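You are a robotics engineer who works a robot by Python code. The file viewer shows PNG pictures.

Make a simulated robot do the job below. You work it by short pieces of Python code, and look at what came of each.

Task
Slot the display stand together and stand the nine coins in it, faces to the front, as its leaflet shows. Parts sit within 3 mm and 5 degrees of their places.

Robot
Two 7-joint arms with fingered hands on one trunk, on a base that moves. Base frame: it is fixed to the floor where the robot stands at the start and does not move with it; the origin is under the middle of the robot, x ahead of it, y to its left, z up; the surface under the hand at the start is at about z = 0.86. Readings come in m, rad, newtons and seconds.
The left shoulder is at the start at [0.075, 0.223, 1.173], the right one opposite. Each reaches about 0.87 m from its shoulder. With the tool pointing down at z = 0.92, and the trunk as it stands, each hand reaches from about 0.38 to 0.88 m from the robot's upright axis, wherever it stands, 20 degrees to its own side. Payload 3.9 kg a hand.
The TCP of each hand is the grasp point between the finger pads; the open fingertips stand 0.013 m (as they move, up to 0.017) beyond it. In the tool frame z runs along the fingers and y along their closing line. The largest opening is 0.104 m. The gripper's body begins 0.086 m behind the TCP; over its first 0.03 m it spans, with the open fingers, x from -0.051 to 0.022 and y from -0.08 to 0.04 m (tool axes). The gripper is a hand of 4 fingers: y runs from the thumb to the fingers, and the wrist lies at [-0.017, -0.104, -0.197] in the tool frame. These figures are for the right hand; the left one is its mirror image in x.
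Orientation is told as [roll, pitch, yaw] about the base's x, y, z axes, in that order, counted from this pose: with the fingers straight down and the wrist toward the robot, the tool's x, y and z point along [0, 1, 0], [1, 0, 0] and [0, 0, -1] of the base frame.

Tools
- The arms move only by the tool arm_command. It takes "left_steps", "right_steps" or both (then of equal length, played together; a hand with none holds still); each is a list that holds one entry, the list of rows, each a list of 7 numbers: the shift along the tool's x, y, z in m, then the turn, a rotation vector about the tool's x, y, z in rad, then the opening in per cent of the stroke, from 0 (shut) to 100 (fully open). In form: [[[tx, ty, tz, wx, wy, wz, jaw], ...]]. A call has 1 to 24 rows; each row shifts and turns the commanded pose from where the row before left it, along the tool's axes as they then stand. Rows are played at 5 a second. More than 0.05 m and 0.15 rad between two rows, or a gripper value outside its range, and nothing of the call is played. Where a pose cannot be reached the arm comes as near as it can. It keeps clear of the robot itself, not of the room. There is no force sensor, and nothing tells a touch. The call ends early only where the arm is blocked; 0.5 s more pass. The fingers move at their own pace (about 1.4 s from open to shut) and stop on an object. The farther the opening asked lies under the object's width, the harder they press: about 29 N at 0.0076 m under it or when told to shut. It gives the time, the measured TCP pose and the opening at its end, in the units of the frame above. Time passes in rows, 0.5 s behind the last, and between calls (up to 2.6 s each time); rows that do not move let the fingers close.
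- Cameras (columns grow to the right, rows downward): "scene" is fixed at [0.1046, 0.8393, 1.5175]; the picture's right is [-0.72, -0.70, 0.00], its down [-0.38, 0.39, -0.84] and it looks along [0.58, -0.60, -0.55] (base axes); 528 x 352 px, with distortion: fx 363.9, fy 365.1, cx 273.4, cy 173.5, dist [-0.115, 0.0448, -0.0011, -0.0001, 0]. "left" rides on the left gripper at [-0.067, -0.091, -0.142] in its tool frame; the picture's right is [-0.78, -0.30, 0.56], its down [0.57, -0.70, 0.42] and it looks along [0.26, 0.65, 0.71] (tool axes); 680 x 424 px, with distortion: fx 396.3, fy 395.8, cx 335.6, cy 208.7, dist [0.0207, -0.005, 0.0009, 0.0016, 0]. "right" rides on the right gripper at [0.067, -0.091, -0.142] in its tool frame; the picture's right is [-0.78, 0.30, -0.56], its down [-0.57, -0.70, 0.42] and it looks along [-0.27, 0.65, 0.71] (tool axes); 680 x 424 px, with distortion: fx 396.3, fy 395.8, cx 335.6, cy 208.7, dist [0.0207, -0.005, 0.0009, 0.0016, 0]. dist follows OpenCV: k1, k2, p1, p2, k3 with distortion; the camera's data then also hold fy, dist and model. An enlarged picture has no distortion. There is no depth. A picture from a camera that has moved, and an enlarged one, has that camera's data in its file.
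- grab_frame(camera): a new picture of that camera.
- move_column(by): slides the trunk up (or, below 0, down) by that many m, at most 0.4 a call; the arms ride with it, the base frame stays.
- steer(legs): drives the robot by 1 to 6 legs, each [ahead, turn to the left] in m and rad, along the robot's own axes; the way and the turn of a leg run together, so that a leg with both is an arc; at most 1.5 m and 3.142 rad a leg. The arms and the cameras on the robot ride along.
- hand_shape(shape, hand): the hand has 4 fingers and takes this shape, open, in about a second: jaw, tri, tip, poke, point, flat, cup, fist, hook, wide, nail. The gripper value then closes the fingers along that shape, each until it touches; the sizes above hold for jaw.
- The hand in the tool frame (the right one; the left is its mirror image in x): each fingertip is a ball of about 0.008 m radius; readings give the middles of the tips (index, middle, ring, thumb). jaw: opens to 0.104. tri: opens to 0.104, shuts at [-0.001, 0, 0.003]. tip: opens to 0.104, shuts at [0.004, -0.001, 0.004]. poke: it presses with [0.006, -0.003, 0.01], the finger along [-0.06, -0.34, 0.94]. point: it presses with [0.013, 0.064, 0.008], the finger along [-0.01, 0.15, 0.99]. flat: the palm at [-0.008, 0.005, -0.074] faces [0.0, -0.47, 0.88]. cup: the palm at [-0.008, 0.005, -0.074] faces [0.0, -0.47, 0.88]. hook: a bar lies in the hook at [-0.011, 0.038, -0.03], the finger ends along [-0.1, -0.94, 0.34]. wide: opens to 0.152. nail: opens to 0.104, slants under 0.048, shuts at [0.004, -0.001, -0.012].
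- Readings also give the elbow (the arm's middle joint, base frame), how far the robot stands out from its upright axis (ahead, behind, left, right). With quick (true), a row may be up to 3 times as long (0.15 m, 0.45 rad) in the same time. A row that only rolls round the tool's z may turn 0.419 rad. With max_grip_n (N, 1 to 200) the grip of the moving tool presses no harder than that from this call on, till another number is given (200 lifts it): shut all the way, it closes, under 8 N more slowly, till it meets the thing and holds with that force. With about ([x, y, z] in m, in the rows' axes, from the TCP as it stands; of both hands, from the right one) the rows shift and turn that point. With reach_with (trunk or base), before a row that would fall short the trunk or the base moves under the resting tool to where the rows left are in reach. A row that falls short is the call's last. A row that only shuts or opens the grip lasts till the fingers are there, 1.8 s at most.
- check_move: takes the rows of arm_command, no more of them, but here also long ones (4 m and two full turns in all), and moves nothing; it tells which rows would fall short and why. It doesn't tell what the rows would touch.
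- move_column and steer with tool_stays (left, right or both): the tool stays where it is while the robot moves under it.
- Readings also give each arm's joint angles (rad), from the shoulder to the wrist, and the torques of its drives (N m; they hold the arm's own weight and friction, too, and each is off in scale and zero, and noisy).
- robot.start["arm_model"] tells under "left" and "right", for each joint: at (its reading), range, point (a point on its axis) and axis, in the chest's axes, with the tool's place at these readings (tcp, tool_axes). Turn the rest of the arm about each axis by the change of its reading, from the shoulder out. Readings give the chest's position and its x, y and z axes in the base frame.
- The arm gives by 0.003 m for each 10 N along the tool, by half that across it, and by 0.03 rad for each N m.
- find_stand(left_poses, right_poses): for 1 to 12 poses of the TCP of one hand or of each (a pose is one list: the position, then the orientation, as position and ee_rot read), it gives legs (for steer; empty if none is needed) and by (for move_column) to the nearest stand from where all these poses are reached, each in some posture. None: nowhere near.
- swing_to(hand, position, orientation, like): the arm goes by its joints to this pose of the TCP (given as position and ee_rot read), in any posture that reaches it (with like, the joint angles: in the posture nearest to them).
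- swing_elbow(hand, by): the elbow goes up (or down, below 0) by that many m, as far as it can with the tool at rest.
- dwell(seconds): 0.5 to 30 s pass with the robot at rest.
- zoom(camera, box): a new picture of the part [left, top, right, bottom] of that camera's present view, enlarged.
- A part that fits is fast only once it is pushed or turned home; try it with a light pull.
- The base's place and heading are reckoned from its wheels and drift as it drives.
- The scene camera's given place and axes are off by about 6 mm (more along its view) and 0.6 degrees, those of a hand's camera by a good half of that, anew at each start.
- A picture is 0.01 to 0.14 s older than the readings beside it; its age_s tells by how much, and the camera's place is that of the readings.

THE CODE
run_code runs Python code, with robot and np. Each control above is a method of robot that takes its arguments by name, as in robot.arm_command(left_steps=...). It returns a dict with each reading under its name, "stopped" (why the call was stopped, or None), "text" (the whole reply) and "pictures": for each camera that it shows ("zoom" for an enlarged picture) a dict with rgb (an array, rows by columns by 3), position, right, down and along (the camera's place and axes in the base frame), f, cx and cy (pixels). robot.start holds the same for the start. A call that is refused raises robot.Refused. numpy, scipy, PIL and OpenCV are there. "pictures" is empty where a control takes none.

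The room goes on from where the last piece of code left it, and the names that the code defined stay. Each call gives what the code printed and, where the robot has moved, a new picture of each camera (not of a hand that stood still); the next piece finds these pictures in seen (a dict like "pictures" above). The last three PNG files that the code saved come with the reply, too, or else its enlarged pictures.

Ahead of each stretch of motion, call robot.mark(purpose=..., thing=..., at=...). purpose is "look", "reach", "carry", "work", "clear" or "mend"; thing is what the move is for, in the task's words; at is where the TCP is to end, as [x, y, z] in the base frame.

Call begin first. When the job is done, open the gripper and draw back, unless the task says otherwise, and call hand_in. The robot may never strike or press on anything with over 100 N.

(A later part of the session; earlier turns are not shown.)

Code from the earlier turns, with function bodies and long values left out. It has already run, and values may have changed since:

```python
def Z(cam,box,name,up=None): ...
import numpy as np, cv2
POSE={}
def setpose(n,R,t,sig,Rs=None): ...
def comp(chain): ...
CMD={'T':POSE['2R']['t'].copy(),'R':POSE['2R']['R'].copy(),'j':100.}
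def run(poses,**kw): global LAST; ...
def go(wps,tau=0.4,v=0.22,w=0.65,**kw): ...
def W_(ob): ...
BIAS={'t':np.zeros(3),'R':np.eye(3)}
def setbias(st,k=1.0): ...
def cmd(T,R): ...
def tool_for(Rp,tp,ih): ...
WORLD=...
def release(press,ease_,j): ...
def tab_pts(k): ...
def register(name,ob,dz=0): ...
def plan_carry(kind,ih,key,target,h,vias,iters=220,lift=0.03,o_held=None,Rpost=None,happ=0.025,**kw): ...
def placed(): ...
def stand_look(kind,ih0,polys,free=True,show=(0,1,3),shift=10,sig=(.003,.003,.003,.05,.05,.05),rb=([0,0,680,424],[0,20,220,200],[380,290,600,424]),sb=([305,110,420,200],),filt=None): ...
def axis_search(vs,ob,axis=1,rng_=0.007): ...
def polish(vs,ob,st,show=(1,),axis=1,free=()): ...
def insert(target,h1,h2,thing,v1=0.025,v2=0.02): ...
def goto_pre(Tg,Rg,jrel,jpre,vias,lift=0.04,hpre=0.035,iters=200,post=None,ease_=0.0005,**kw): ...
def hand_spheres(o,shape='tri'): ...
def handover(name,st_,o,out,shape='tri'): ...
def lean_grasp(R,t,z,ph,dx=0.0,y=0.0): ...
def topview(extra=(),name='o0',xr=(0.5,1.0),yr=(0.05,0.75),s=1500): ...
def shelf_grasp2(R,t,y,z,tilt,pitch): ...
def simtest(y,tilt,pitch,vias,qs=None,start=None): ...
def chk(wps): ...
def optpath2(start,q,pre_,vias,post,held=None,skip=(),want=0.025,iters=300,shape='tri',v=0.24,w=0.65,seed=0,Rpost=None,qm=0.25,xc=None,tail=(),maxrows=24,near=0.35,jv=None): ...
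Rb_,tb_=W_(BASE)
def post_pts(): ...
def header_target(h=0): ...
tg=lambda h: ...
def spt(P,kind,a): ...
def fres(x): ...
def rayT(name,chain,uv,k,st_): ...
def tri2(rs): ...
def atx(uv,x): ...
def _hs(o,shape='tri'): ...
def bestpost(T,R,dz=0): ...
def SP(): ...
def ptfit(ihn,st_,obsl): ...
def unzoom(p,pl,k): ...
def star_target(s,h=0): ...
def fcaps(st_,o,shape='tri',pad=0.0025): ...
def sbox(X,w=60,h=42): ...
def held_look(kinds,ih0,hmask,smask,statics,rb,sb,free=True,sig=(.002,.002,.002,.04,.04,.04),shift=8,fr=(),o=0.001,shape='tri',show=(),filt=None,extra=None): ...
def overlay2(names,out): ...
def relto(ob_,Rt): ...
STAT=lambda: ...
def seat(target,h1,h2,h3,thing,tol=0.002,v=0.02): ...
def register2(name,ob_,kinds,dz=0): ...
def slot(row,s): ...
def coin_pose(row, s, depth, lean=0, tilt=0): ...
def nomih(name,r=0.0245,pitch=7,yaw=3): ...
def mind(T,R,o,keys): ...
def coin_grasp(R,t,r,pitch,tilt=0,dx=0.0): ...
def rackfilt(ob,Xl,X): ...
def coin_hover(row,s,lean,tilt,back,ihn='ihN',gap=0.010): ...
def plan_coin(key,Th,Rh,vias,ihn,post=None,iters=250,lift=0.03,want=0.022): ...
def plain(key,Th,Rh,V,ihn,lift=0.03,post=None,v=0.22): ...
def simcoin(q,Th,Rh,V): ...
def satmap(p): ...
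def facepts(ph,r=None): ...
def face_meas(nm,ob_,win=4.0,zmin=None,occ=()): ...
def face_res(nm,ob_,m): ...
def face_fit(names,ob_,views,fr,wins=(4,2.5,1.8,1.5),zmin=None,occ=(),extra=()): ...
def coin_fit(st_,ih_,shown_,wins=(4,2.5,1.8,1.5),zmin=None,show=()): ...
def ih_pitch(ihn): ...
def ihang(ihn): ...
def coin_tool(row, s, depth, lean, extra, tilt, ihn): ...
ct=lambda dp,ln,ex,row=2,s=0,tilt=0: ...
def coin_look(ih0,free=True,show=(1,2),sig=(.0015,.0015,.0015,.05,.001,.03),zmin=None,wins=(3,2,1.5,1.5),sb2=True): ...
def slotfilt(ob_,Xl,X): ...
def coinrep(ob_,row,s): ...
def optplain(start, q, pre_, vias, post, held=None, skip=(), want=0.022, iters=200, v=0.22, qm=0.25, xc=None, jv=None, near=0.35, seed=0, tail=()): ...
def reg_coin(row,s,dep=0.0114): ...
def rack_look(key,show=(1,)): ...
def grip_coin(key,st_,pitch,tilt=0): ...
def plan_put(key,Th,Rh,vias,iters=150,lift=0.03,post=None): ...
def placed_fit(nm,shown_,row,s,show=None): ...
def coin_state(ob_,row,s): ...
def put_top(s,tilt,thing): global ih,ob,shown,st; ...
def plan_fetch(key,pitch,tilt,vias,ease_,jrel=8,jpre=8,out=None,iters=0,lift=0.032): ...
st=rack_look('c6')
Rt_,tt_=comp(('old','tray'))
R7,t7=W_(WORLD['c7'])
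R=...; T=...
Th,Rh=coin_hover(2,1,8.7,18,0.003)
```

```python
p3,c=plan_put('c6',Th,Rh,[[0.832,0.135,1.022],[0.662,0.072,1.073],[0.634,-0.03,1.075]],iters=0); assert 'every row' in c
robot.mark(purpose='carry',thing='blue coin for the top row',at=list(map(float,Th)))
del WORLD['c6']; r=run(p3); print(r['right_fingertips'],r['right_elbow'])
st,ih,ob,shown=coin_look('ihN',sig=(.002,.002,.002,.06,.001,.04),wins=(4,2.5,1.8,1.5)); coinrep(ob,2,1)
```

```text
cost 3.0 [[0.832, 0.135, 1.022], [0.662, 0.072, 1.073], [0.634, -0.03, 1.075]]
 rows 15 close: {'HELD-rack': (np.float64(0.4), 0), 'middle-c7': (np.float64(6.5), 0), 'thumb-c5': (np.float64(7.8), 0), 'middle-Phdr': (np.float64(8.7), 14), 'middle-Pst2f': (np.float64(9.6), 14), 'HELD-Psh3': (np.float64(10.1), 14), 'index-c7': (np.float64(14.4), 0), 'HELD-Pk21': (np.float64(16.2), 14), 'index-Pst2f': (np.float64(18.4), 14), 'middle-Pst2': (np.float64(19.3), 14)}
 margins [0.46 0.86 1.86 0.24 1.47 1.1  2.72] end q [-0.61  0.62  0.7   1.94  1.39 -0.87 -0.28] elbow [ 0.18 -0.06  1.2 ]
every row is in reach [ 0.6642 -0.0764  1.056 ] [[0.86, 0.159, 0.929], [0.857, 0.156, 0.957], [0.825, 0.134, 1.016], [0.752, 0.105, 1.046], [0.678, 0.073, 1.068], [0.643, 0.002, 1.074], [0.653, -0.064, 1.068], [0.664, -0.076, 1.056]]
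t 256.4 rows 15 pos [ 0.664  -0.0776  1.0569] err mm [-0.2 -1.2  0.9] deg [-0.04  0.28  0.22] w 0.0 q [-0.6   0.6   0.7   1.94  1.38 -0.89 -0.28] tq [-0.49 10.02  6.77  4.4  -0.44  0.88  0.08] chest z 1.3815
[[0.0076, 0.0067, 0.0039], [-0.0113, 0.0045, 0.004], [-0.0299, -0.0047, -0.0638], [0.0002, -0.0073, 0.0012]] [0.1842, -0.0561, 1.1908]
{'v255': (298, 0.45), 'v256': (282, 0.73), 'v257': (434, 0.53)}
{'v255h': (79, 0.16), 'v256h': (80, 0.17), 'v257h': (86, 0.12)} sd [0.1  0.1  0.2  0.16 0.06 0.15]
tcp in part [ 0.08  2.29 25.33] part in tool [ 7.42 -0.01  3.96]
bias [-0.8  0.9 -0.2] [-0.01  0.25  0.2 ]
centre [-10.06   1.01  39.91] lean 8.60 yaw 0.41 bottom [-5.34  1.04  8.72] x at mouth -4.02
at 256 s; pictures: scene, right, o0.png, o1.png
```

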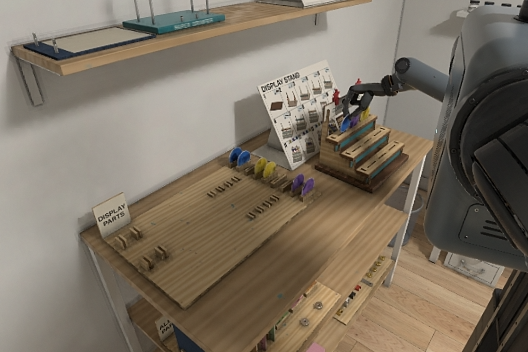

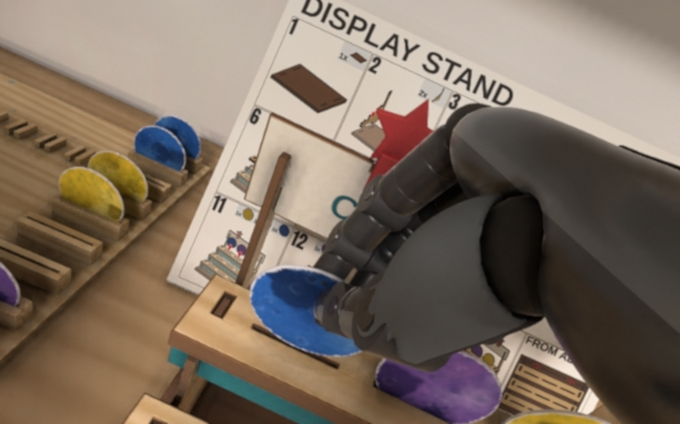

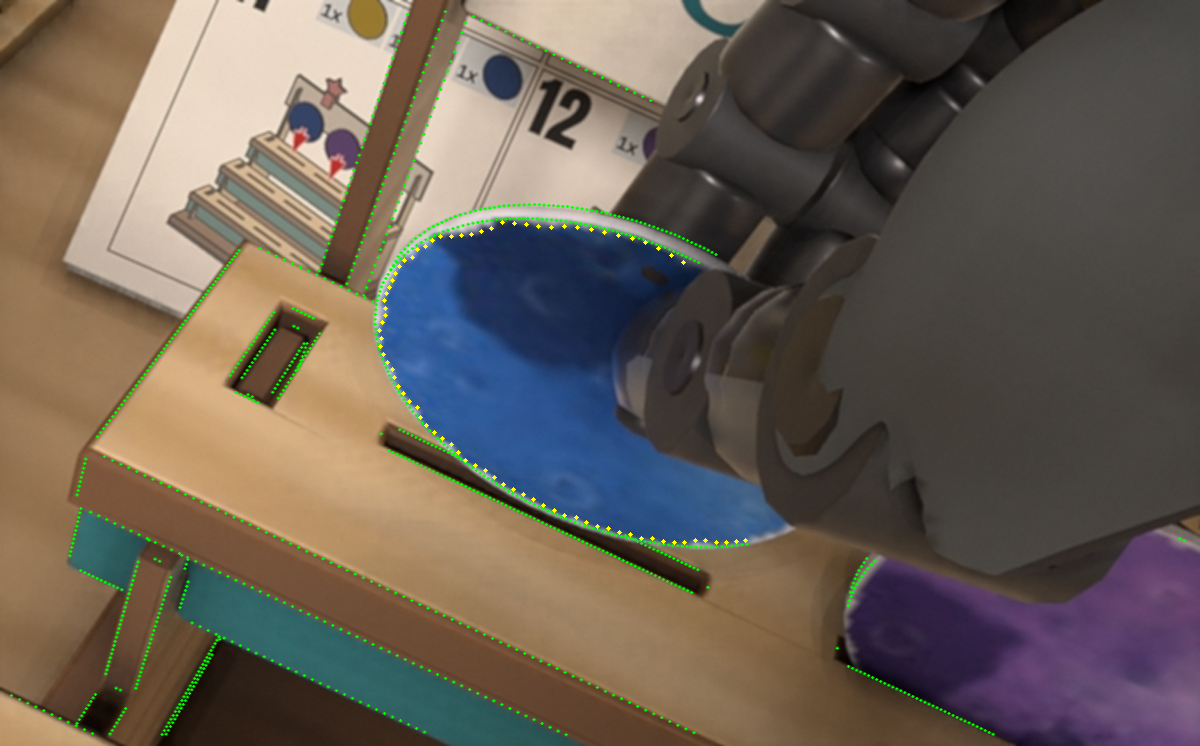

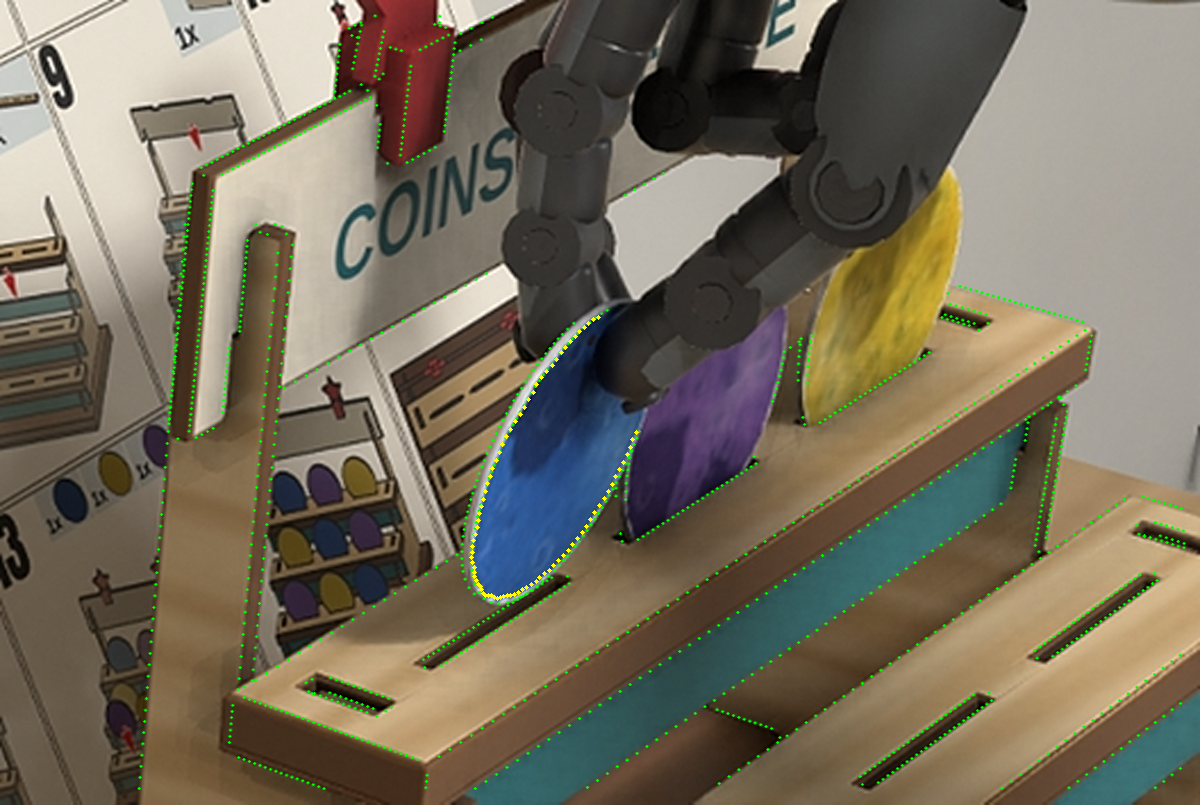

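```python
T,R=coin_tool(2,1,0.0128,0.5,16.6,18,ih); print(mind(T,R,0.008,['Phdr','Pst2','Pst2f','Pk21']))
put_top(1,18,'blue coin for the top row')
```

```text
{'Phdr': (np.float64(2.3), 'middle'), 'Pst2': (np.float64(18.6), 'middle'), 'Pst2f': (np.float64(10.1), 'middle'), 'Pk21': (np.float64(16.0), 'ring')}
t 257.9 rows 6 pos [ 0.6708 -0.0767  1.045 ] err mm [1.  0.4 0.4] deg [ 0.26 -0.03 -0.02] w 0.0 q [-0.57  0.6   0.68  1.91  1.37 -0.87 -0.3 ] tq [ 0.42  9.81  6.68  4.79 -0.24  0.81  0.07] chest z 1.3815
{'v259': (306, 0.47), 'v260': (270, 0.65), 'v261': (419, 0.54)}
{'v259h': (56, 0.2), 'v260h': (56, 0.17), 'v261h': (60, 0.12)} sd [0.11 0.11 0.21 0.22 0.06 0.17]
tcp in part [-0.28  3.7  25.56] part in tool [7.39 0.07 5.18]
bias [-0.3  0.5 -0.6] [ 0.24 -0.05  0.01]
centre [-3.38 -1.63 27.48] lean 8.74 yaw -1.40 bottom [ 1.41 -1.75 -3.7 ] x at mouth 0.84
t 259.4 rows 6 pos [ 0.6745 -0.0753  1.0375] err mm [-1.2 -0.3  1.6] deg [0.06 0.08 0.03] w 0.0 q [-0.56  0.49  0.68  1.92  1.39 -0.76 -0.39] tq [ 0.76 10.29  6.57  5.01 -0.26  0.85  0.04] chest z 1.3815
{'v263': (274, 0.52), 'v264': (223, 0.42), 'v265': (394, 0.49)}
{'v263h': (43, 0.17), 'v264h': (42, 0.25), 'v265h': (43, 0.11)} sd [0.1  0.11 0.23 0.39 0.06 0.25]
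tcp in part [-1.25  3.08 25.72] part in tool [22.35 -0.63  5.08]
bias [-0.7  0.2  0.6] [0.04 0.07 0.08]
centre [ 0.14  0.42 19.78] lean 1.96 yaw -0.34 bottom [  1.22   0.41 -11.74] x at mouth 0.82
{'Phdr': (np.float64(4.5), 'middle'), 'Pst1f': (np.float64(68.6), 'ring'), 'Pst2f': (np.float64(9.0), 'middle')}
at 259 s; pictures: scene, right, o0.png, o1.png
```

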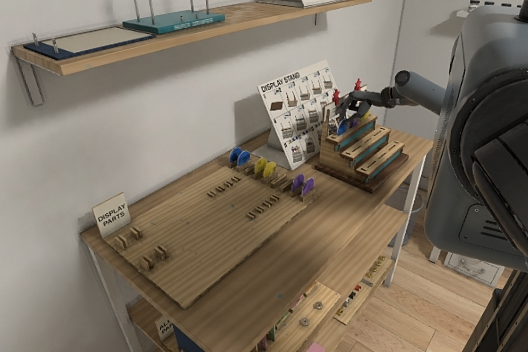

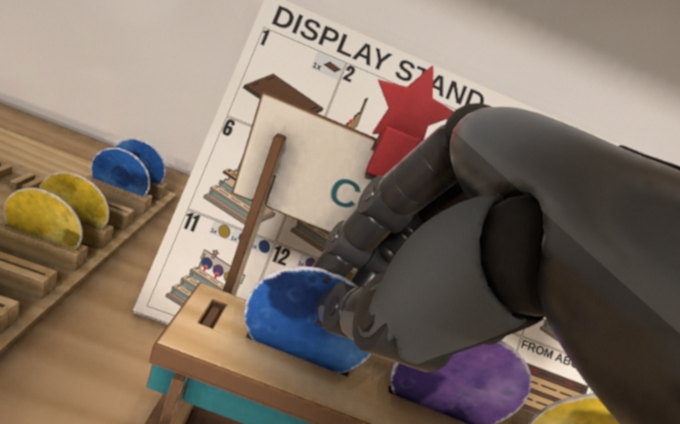

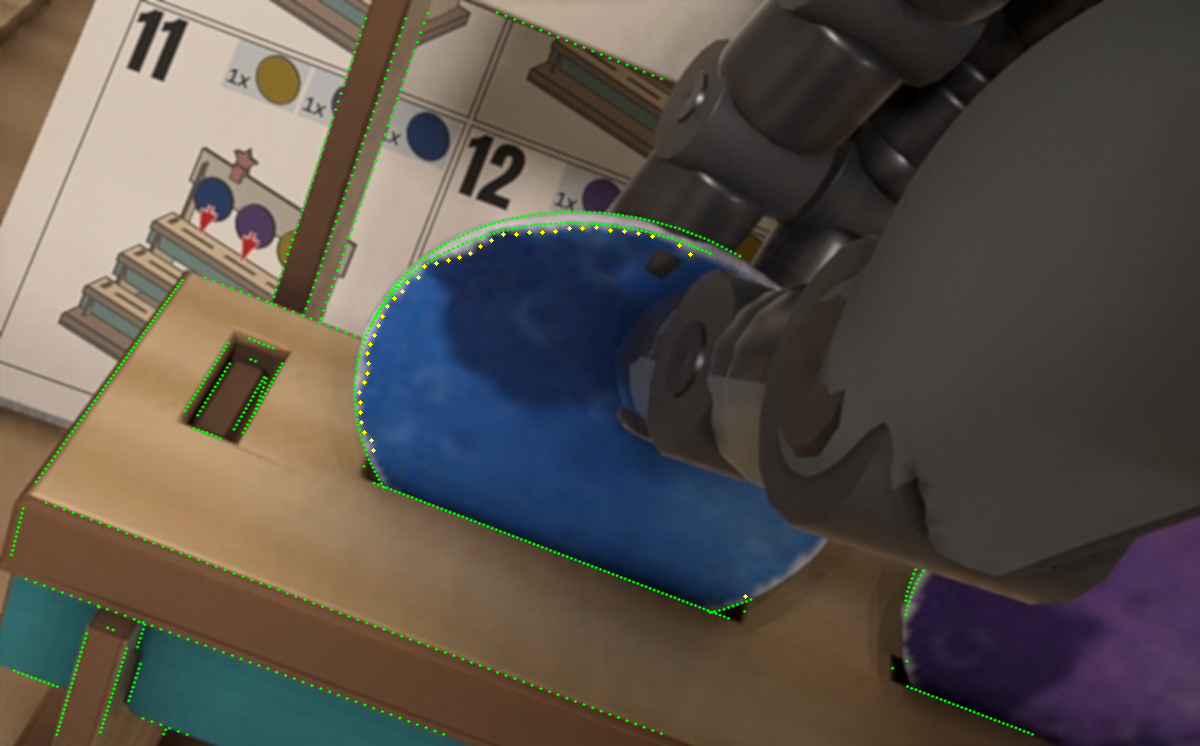

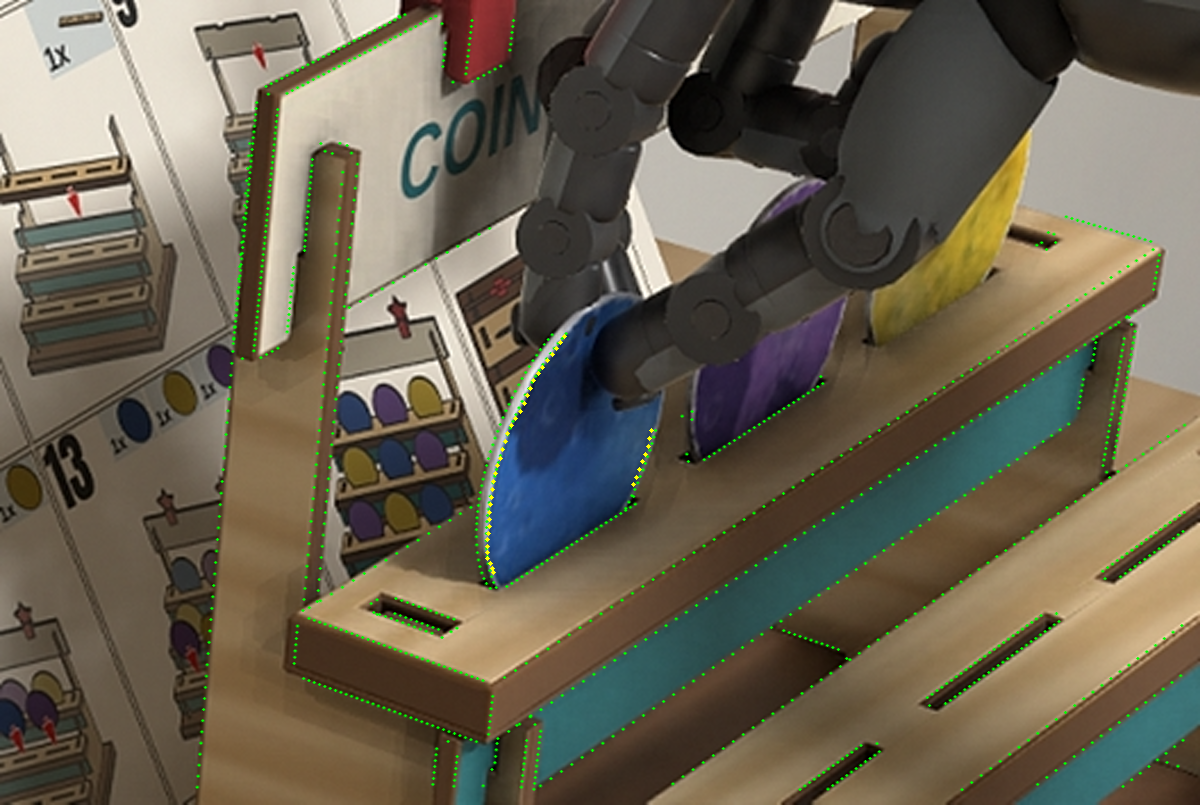

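```python
nm=reg_coin(2,1); BIAS['t']*=0;BIAS['R']=np.eye(3)
s0T=CMD['T']+[0,0,0.002]
p1,c,Tg=plan_fetch('c1',7.5,0,[[0.645,-0.065,1.078],[0.636,0.02,1.05]],0.002,out=[(s0T+Rb_@[-0.001,-0.002,0.031],CMD['R'].copy(),8,0.07)])
print(np.round([q[0] for q in p1],3))
```

```text
cost 2.11 [[0.645, -0.065, 1.078], [0.636, 0.02, 1.05]]
 rows 12 close: {'index-Pk22': (np.float64(1.5), 0), 'middle-Phdr': (np.float64(2.0), 0), 'thumb-Pk22': (np.float64(2.1), 0), 'middle-Pk22': (np.float64(3.1), 0), 'middle-Pst2f': (np.float64(5.7), 2)}
 margins [0.47 0.6  1.84 0.24 1.47 1.03 2.61] end q [-0.36  0.2   0.04  2.05  0.07 -0.94  0.21] elbow [0.2  0.07 1.11]
 rows 7 close: {'middle-Pst2f': (np.float64(7.9), 0), 'middle-Pk22': (np.float64(14.8), 0), 'thumb-Pk22': (np.float64(15.9), 0), 'middle-Pst2': (np.float64(15.9), 0), 'index-Pst2f': (np.float64(17.0), 0), 'index-Pk22': (np.float64(18.7), 0), 'middle-sL': (np.float64(24.4), 2)}
 margins [0.47 0.63 1.86 0.24 1.58 1.03 2.76] end q [-0.37  0.23  0.07  2.1   0.11 -0.98  0.2 ] elbow [0.2  0.06 1.11]
 rows 5 close: {'index-c1': (np.float64(2.7), 3), 'thumb-c1': (np.float64(2.9), 4), 'middle-c1': (np.float64(3.7), 2), 'thumb-c0': (np.float64(5.5), 4)}
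 margins [0.79 0.59 2.53 0.47 2.79 1.07 2.8 ] end q [-0.36  0.19  0.03  1.97  0.06 -0.87  0.2 ] elbow [0.2  0.08 1.11]
every row is in reach
[[ 0.676 -0.075  1.041]
 [ 0.675 -0.076  1.051]
 [ 0.67  -0.075  1.065]
 [ 0.655 -0.06   1.071]
 [ 0.641 -0.027  1.066]
 [ 0.64   0.012  1.051]
 [ 0.645  0.049  1.032]
 [ 0.656  0.085  1.011]
 [ 0.667  0.119  0.99 ]
 [ 0.673  0.141  0.971]
 [ 0.674  0.148  0.957]
 [ 0.674  0.15   0.952]]
at 259 s; pictures: scene
```

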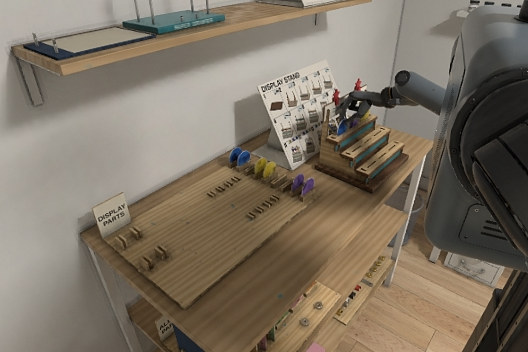

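```python
robot.mark(purpose='clear',thing='blue coin for the top row',at=list(map(float,CMD['T']+[0,0,0.032])))
r=release(0,0.002,8)
robot.mark(purpose='reach',thing='purple coin for the middle row',at=list(map(float,Tg)))
r=run(p1); print(r['right_elbow'])
st=rack_look('c1')
p=Z('scene',[310,72,410,172],'o1',2.2)
```

```text
t 260.9 rows 2 pos [ 0.6744 -0.0742  1.0386] err mm [-1.3  0.8  0.7] deg [0.06 0.08 0.03] w 0.0079 q [-0.56  0.49  0.69  1.92  1.39 -0.76 -0.39] tq [ 0.32  9.12  6.34  5.15 -0.22  0.78  0.13] chest z 1.3815
t 263.7 rows 12 pos [0.6753 0.1491 0.9519] err mm [ 1.2 -0.6 -0.2] deg [ 0.2  -0.04 -0.14] w 0.0081 q [-0.36  0.22  0.03  2.05  0.07 -0.94  0.23] tq [ 3.38  2.87  2.35  7.03 -0.93  0.94 -0.02] chest z 1.3815
[0.2057, 0.0702, 1.1093]
{'v266': (62, 0.36), 'v267': (94, 0.49)}
tcp in coin [-1.2  2.6 51.5] bias [-0.6  0.6  0.5]
at 264 s; pictures: scene, right, o0.png, o1.png
```

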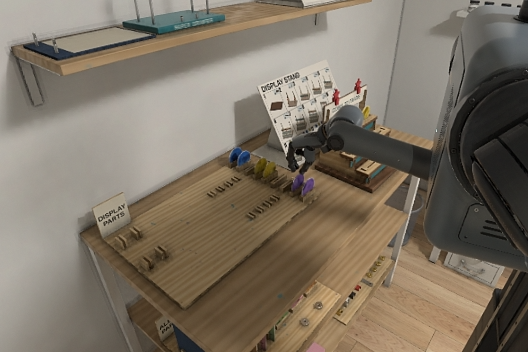

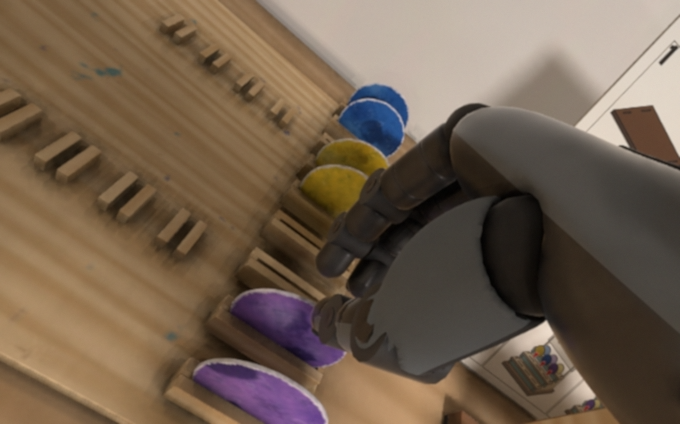

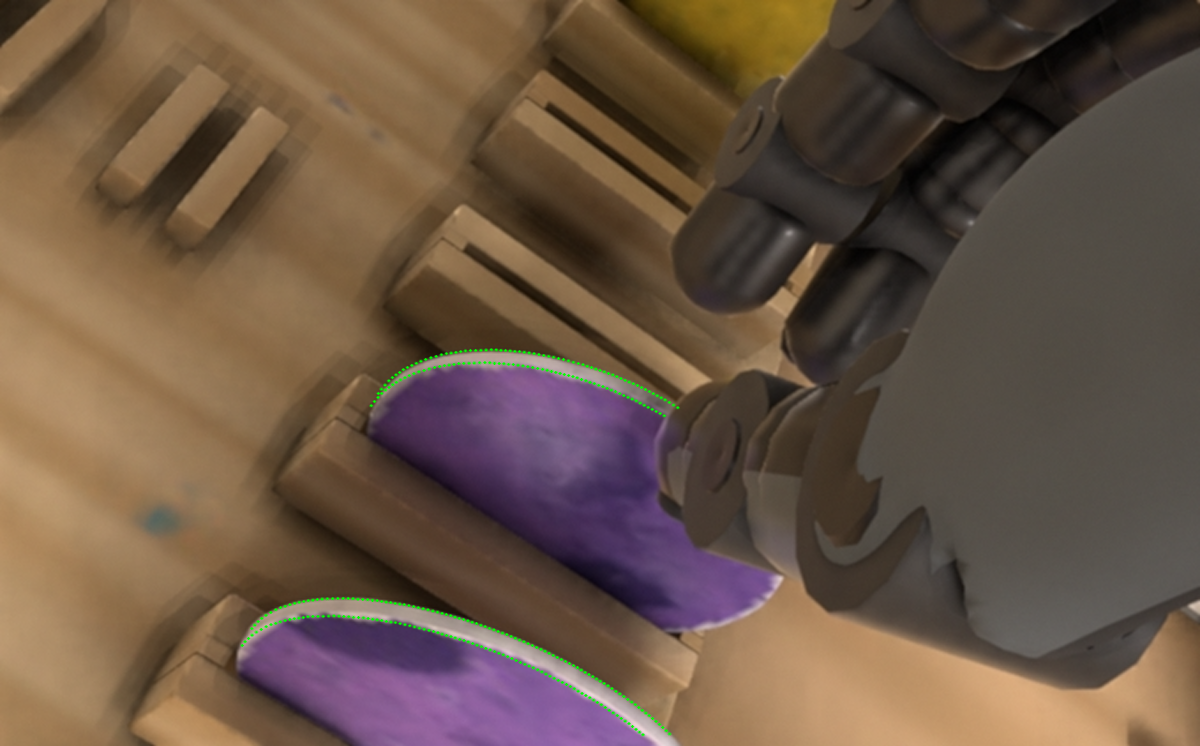

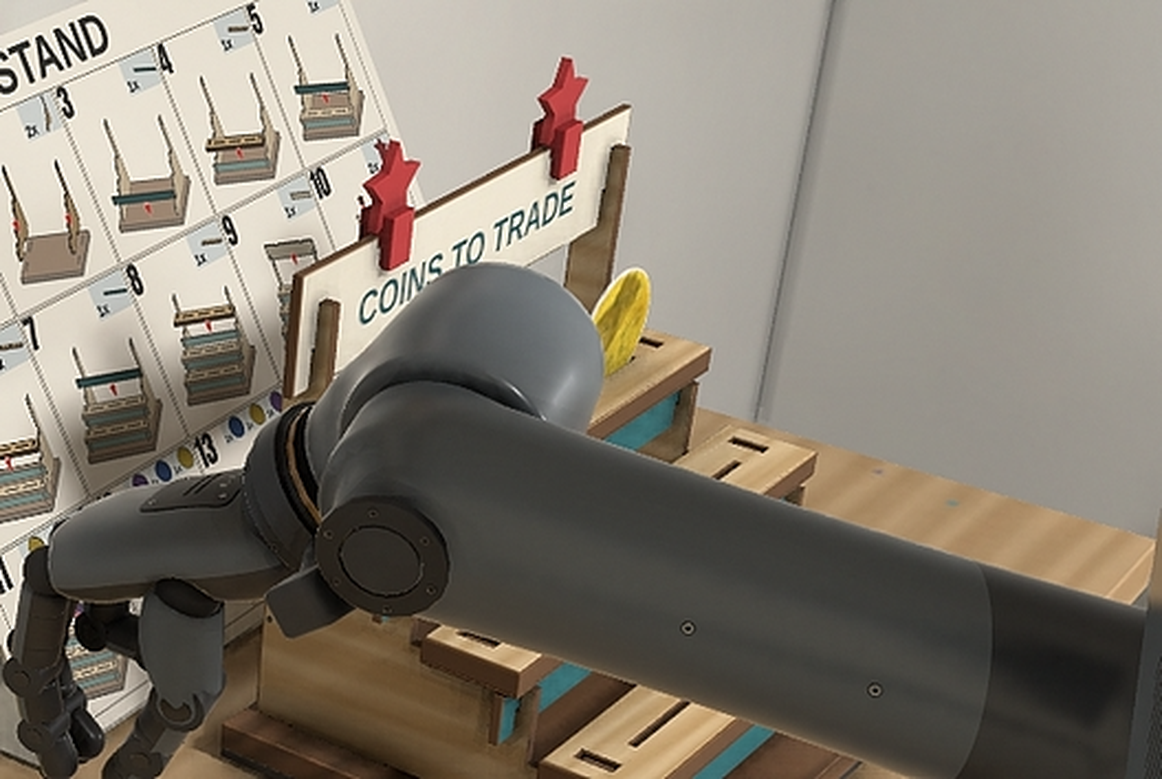

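```python
grip_coin('c1',st,7.5,0)
nomih('ihN',0.0247,7.2,4.0)
Th,Rh=coin_hover(1,-1,0,0,0.0)
p3,c=plan_put('c1',Th,Rh,[[0.655,0.10,1.01],[0.60,0.0,1.035],[0.60,-0.12,1.04]],post=[(Th+Rb_@[-0.008,0.015,0.016],Rh,0),(Th,Rh,0,0.1)],iters=120)
print(mind(*tool_for(*coin_pose(1,-1,0.012),'ihN'),0.008,['Pk20','Pk21','Psh3']))
```

```text
rows 5 close: {'thumb-c1': (np.float64(2.7), 4), 'index-c1': (np.float64(2.8), 3), 'middle-c1': (np.float64(3.8), 3), 'thumb-c0': (np.float64(5.4), 4)}
 margins [0.79 0.61 2.53 0.47 2.79 1.08 2.78] end q [-0.36  0.2   0.02  1.97  0.06 -0.86  0.22] elbow [0.2  0.07 1.11]
t 265.8 rows 6 pos [0.673  0.149  0.9267] err mm [-1.2 -0.2  1. ] deg [-0.14  0.31 -0.35] w 0.0 q [-0.36  0.22  0.01  1.98  0.05 -0.87  0.24] tq [ 3.93  2.8   2.62  7.02 -1.1   0.88  0.01] chest z 1.3814
[[0.0065, 0.0065, 0.0038], [-0.0108, 0.0062, 0.0029], [-0.03, -0.0066, -0.0564], [-0.0003, -0.0075, 0.0033]]
cost 2.75 [[0.646, 0.081, 0.999], [0.621, 0.012, 1.036], [0.619, -0.11, 1.038]]
 rows 15 close: {'HELD-rack': (np.float64(0.5), 0), 'HELD-tray': (np.float64(1.5), 0), 'thumb-c0': (np.float64(8.7), 0), 'HELD-Psh2': (np.float64(10.4), 14), 'HELD-c0': (np.float64(15.1), 4), 'middle-Pk20': (np.float64(18.5), 14)}
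 margins [0.44 0.63 1.79 0.23 1.57 1.01 2.5 ] end q [-0.63  0.73  0.77  1.68  1.3  -0.94 -0.5 ] elbow [ 0.19 -0.08  1.22]
every row is in reach [ 0.6261 -0.2195  1.0225] [[0.674, 0.149, 0.929], [0.673, 0.145, 0.952], [0.652, 0.095, 0.99], [0.628, 0.026, 1.026], [0.62, -0.053, 1.037], [0.619, -0.136, 1.038], [0.621, -0.204, 1.033], [0.626, -0.22, 1.022]]
{'Pk20': (np.float64(11.6), 'middle'), 'Pk21': (np.float64(39.6), 'index'), 'Psh3': (np.float64(12.7), 'middle')}
at 266 s; pictures: scene, right
```

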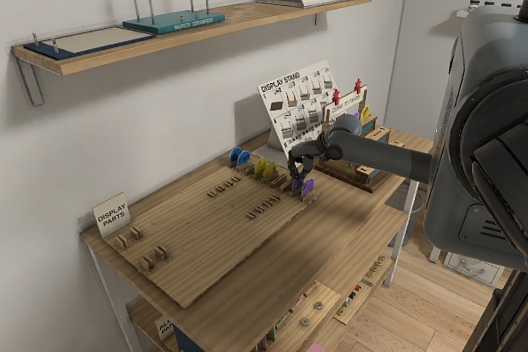

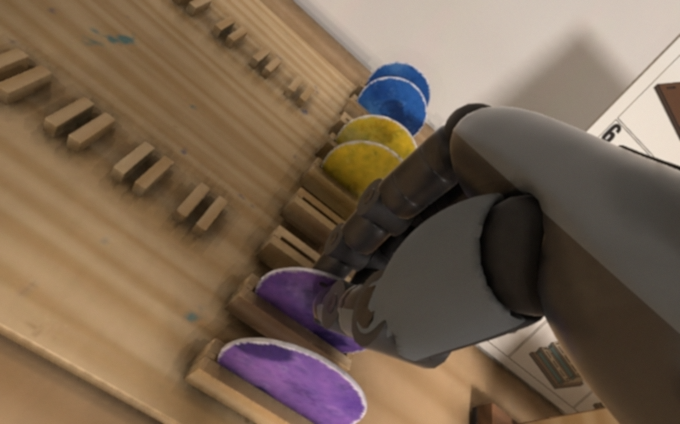

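```python
robot.mark(purpose='carry',thing='purple coin for the middle row',at=list(map(float,Th))); del WORLD['c1']; run(p3); st,ih,ob,shown=coin_look('ihN',sig=(.002,.002,.002,.06,.001,.04),wins=(4,2.5,1.8,1.5)); coinrep(ob,1,-1)
```

```text
t 269.1 rows 15 pos [ 0.6266 -0.219   1.0228] err mm [0.5 0.5 0.3] deg [ 0.08 -0.01  0.24] w 0.0 q [-0.63  0.73  0.76  1.68  1.3  -0.93 -0.51] tq [-1.25 11.64  7.95  4.45 -0.56  0.8   0.1 ] chest z 1.3814
{'v269': (538, 0.44), 'v270': (281, 0.28), 'v271': (391, 0.65)}
{'v269h': (75, 0.19), 'v270h': (76, 0.13), 'v271h': (76, 0.09)} sd [0.11 0.11 0.21 0.16 0.06 0.16]
tcp in part [ 0.08  3.89 24.99] part in tool [ 4.46 -0.18 -0.33]
bias [ 0.4 -0.3 -0.6] [0.09 0.1  0.3 ]
centre [ 1.8  -2.24 40.71] lean 2.65 yaw 4.62 bottom [ 3.25 -2.12  9.2 ] x at mouth 3.67
at 269 s; pictures: scene, right, o0.png, o1.png
```

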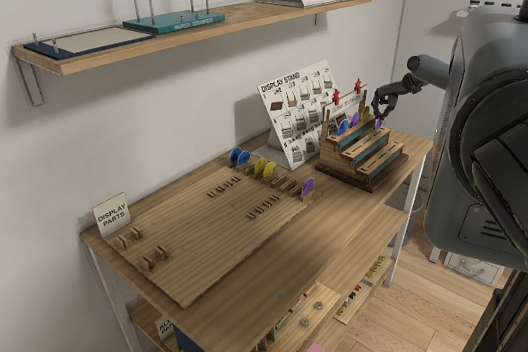

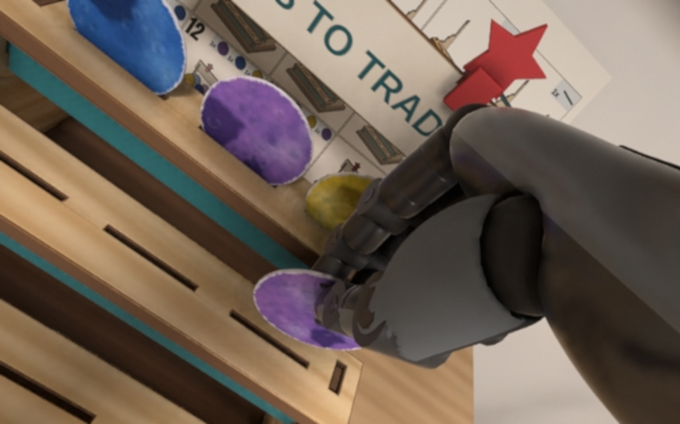

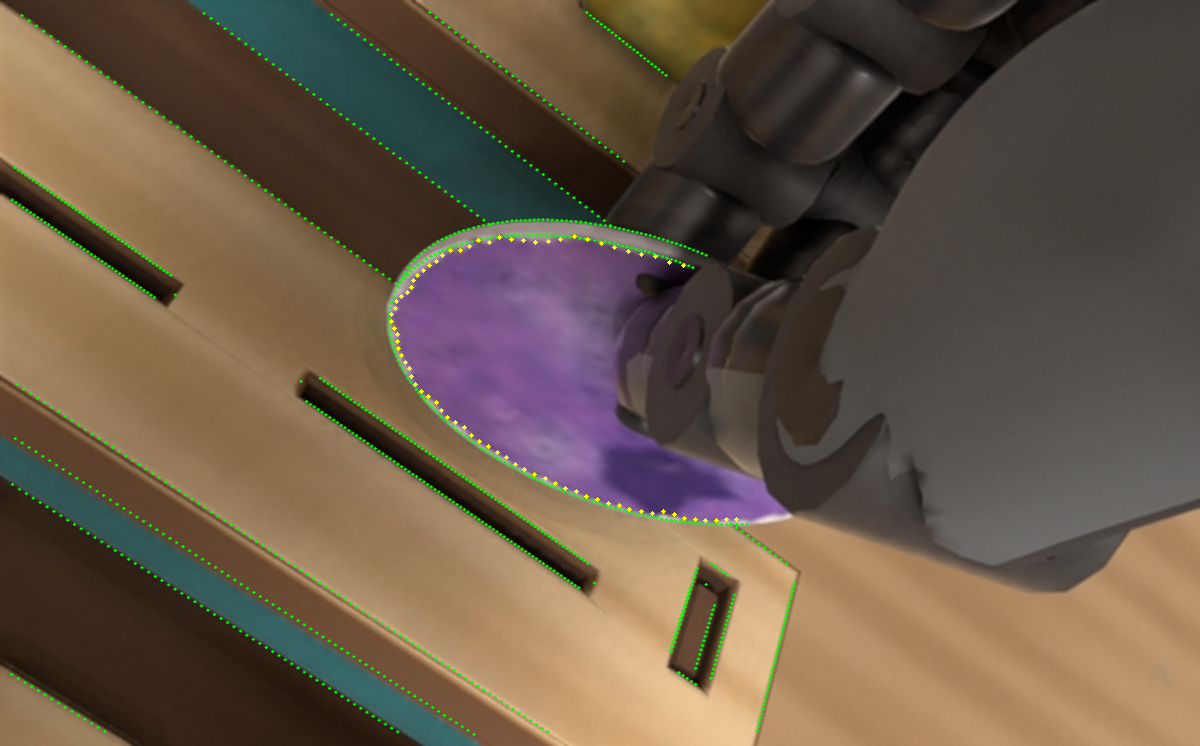

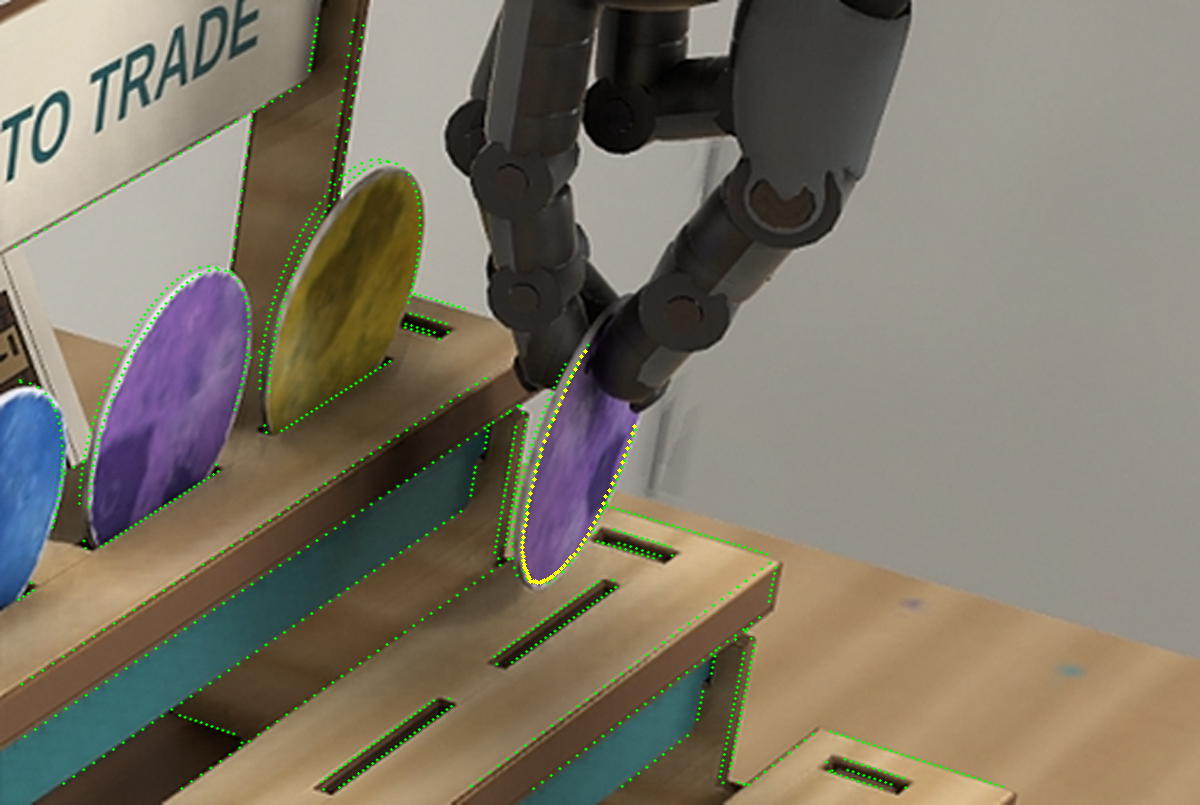

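```python
row,s=1,-1
setbias(st); ihF=ih
ct=lambda dp:cmd(*coin_tool(row,s,dp,0,0,0,ihF))
for dp in (-0.0035,0.003,0.0128):
    T_,R_=coin_tool(row,s,dp,0,0,0,ihF); print(T_.round(4),mind(T_,R_,0.0,['Pk20','Pk21','Phdr','Pst1f','Pst2f']))
robot.mark(purpose='work',thing='purple coin into the middle row, right slot',at=list(map(float,ct(0.0128)[0])))
r=go([(*ct(-0.0035),0,0.02),(*ct(0.003),0,0.012)],tau=0.2,w=0.15)
zm=slot(row,s)[1][2]+0.002
st,ih,ob,shown=coin_look(ihF,zmin=zm); coinrep(ob,row,s)
```

```text
[ 0.6261 -0.2176  1.0163] {'Pk20': (np.float64(14.2), 'middle'), 'Pk21': (np.float64(43.6), 'index'), 'Phdr': (np.float64(49.5), 'middle'), 'Pst1f': (np.float64(48.5), 'middle'), 'Pst2f': (np.float64(128.3), 'index')}
[ 0.6261 -0.2176  1.0098] {'Pk20': (np.float64(12.7), 'middle'), 'Pk21': (np.float64(41.8), 'index'), 'Phdr': (np.float64(49.6), 'middle'), 'Pst1f': (np.float64(49.5), 'middle'), 'Pst2f': (np.float64(128.3), 'index')}
[ 0.6261 -0.2176  1.    ] {'Pk20': (np.float64(12.7), 'middle'), 'Pk21': (np.float64(39.2), 'index'), 'Phdr': (np.float64(50.0), 'middle'), 'Pst1f': (np.float64(50.8), 'middle'), 'Pst2f': (np.float64(128.3), 'index')}
t 270.8 rows 7 pos [ 0.6252 -0.2183  1.0105] err mm [-0.5 -0.9  0.1] deg [0.01 0.2  0.24] w 0.0 q [-0.63  0.73  0.72  1.7   1.19 -0.92 -0.36] tq [-0.58 11.54  7.78  3.47 -0.63  0.75  0.05] chest z 1.3814
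{'v273': (544, 0.42), 'v274': (290, 0.45), 'v275': (405, 0.78)}
{'v273h': (56, 0.18), 'v274h': (58, 0.15), 'v275h': (57, 0.14)} sd [0.13 0.13 0.27 0.23 0.06 0.17]
tcp in part [-0.23  3.9  25.54] part in tool [ 3.72 -0.15  0.35]
bias [-0.2 -0.5 -0. ] [-0.01  0.33  0.34]
centre [-0.1  -0.22 28.58] lean 0.51 yaw -0.64 bottom [ 0.17 -0.23 -2.97] x at mouth 0.15
at 271 s; pictures: scene, right, o0.png, o1.png
```

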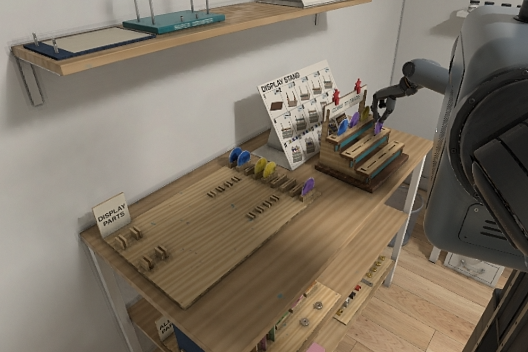

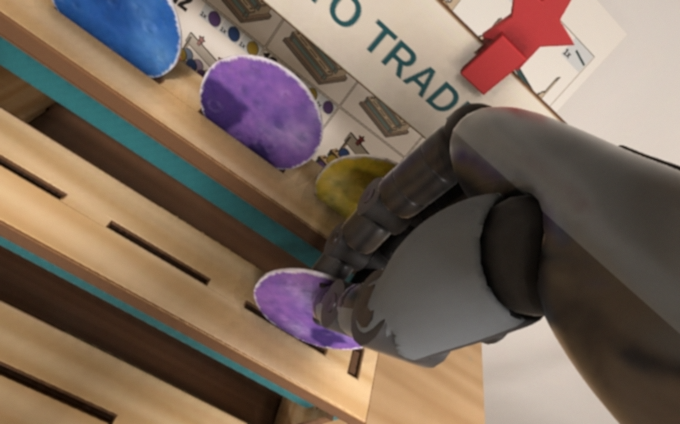

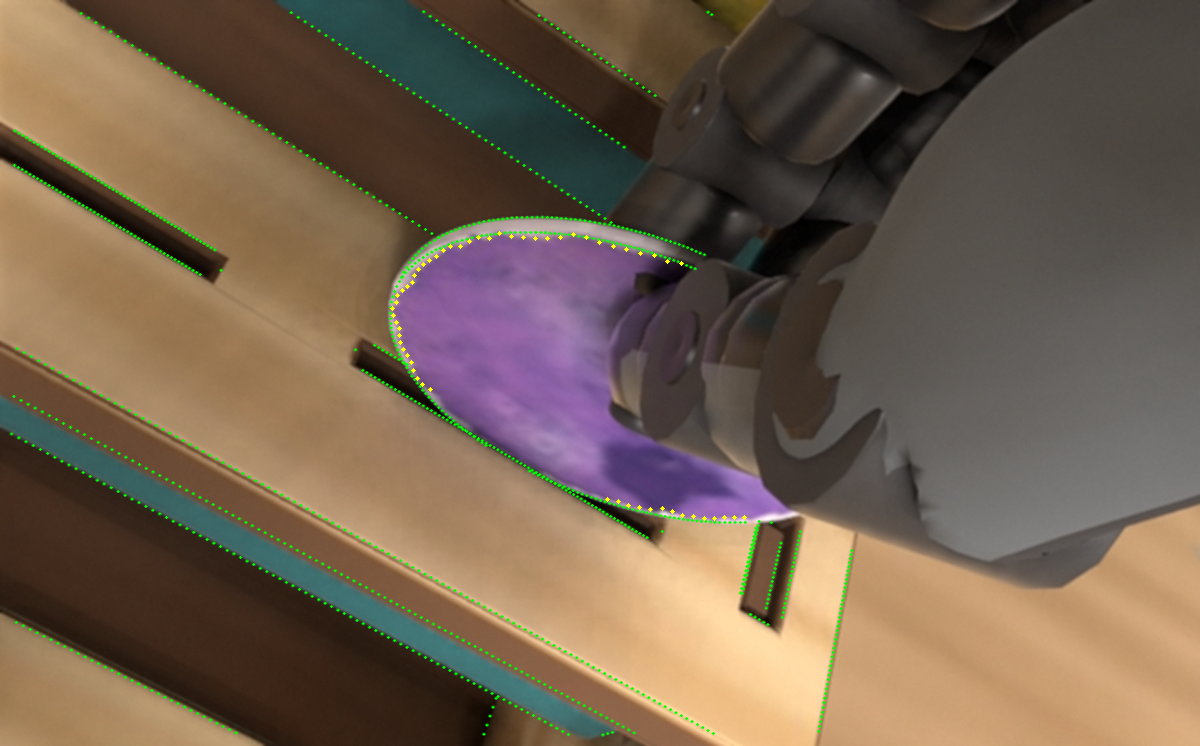

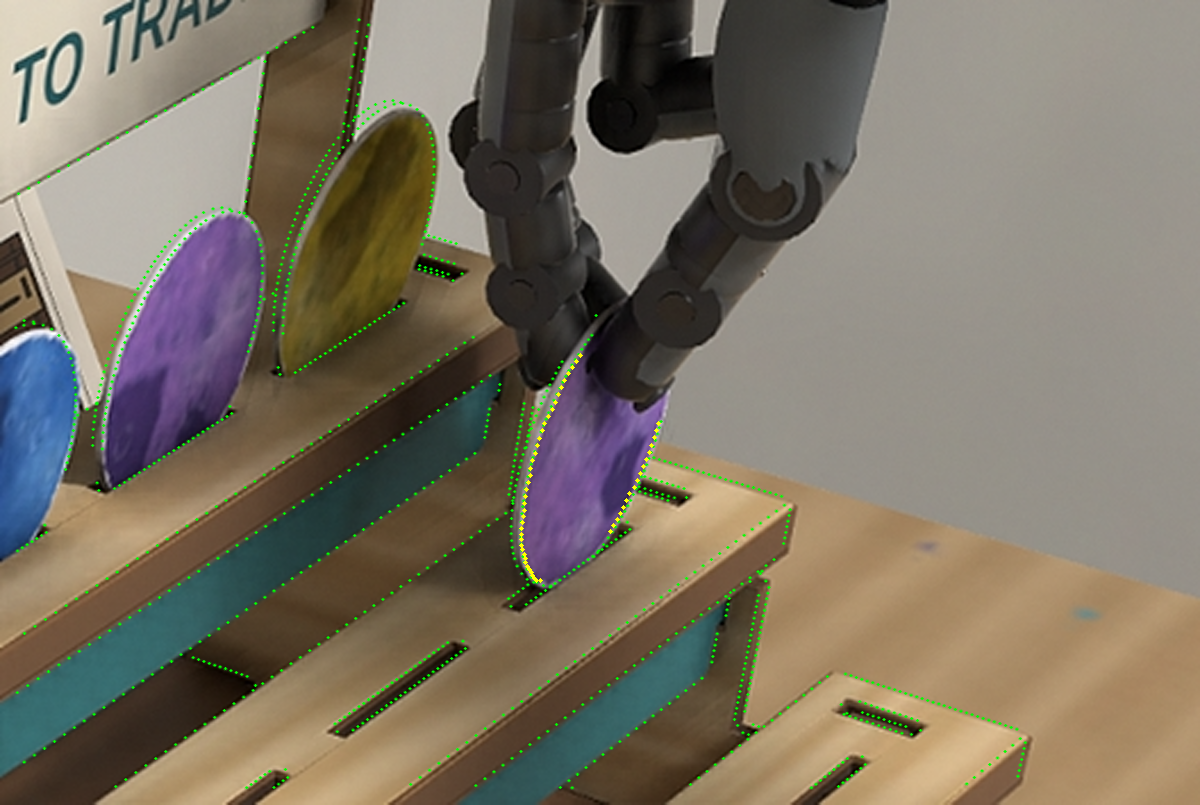

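```python
setbias(st); ihF=ih
r=go([(*ct(0.0128),0,0.014)],tau=0.2,w=0.15)
st,ih,ob,shown=coin_look(ihF,free=False,zmin=zm); coinrep(ob,row,s)
```

```text
t 272.0 rows 5 pos [ 0.6262 -0.2172  1.0018] err mm [ 0.3 -0.1  1.3] deg [ 0.34 -0.05  0.25] w 0.0 q [-0.61  0.73  0.7   1.67  1.2  -0.92 -0.38] tq [-1.57 10.96  6.9   3.74 -0.59  0.48  0.05] chest z 1.3815
{'v277': (554, 0.4), 'v278': (288, 0.56), 'v279': (419, 0.59)}
{'v277h': (40, 0.19), 'v278h': (40, 0.2), 'v279h': (43, 0.11)} sd [0.14 0.15 0.38 0.35 0.06 0.22]
tcp in part [-0.2   4.19 25.04] part in tool [ 3.99 -0.15  0.33]
bias [0.3 0.3 1.2] [0.33 0.16 0.27]
centre [ 0.4   0.58 20.46] lean -0.08 yaw -0.05 bottom [  0.36   0.58 -11.09] x at mouth 0.38
at 272 s; pictures: scene, right, o0.png, o1.png
```

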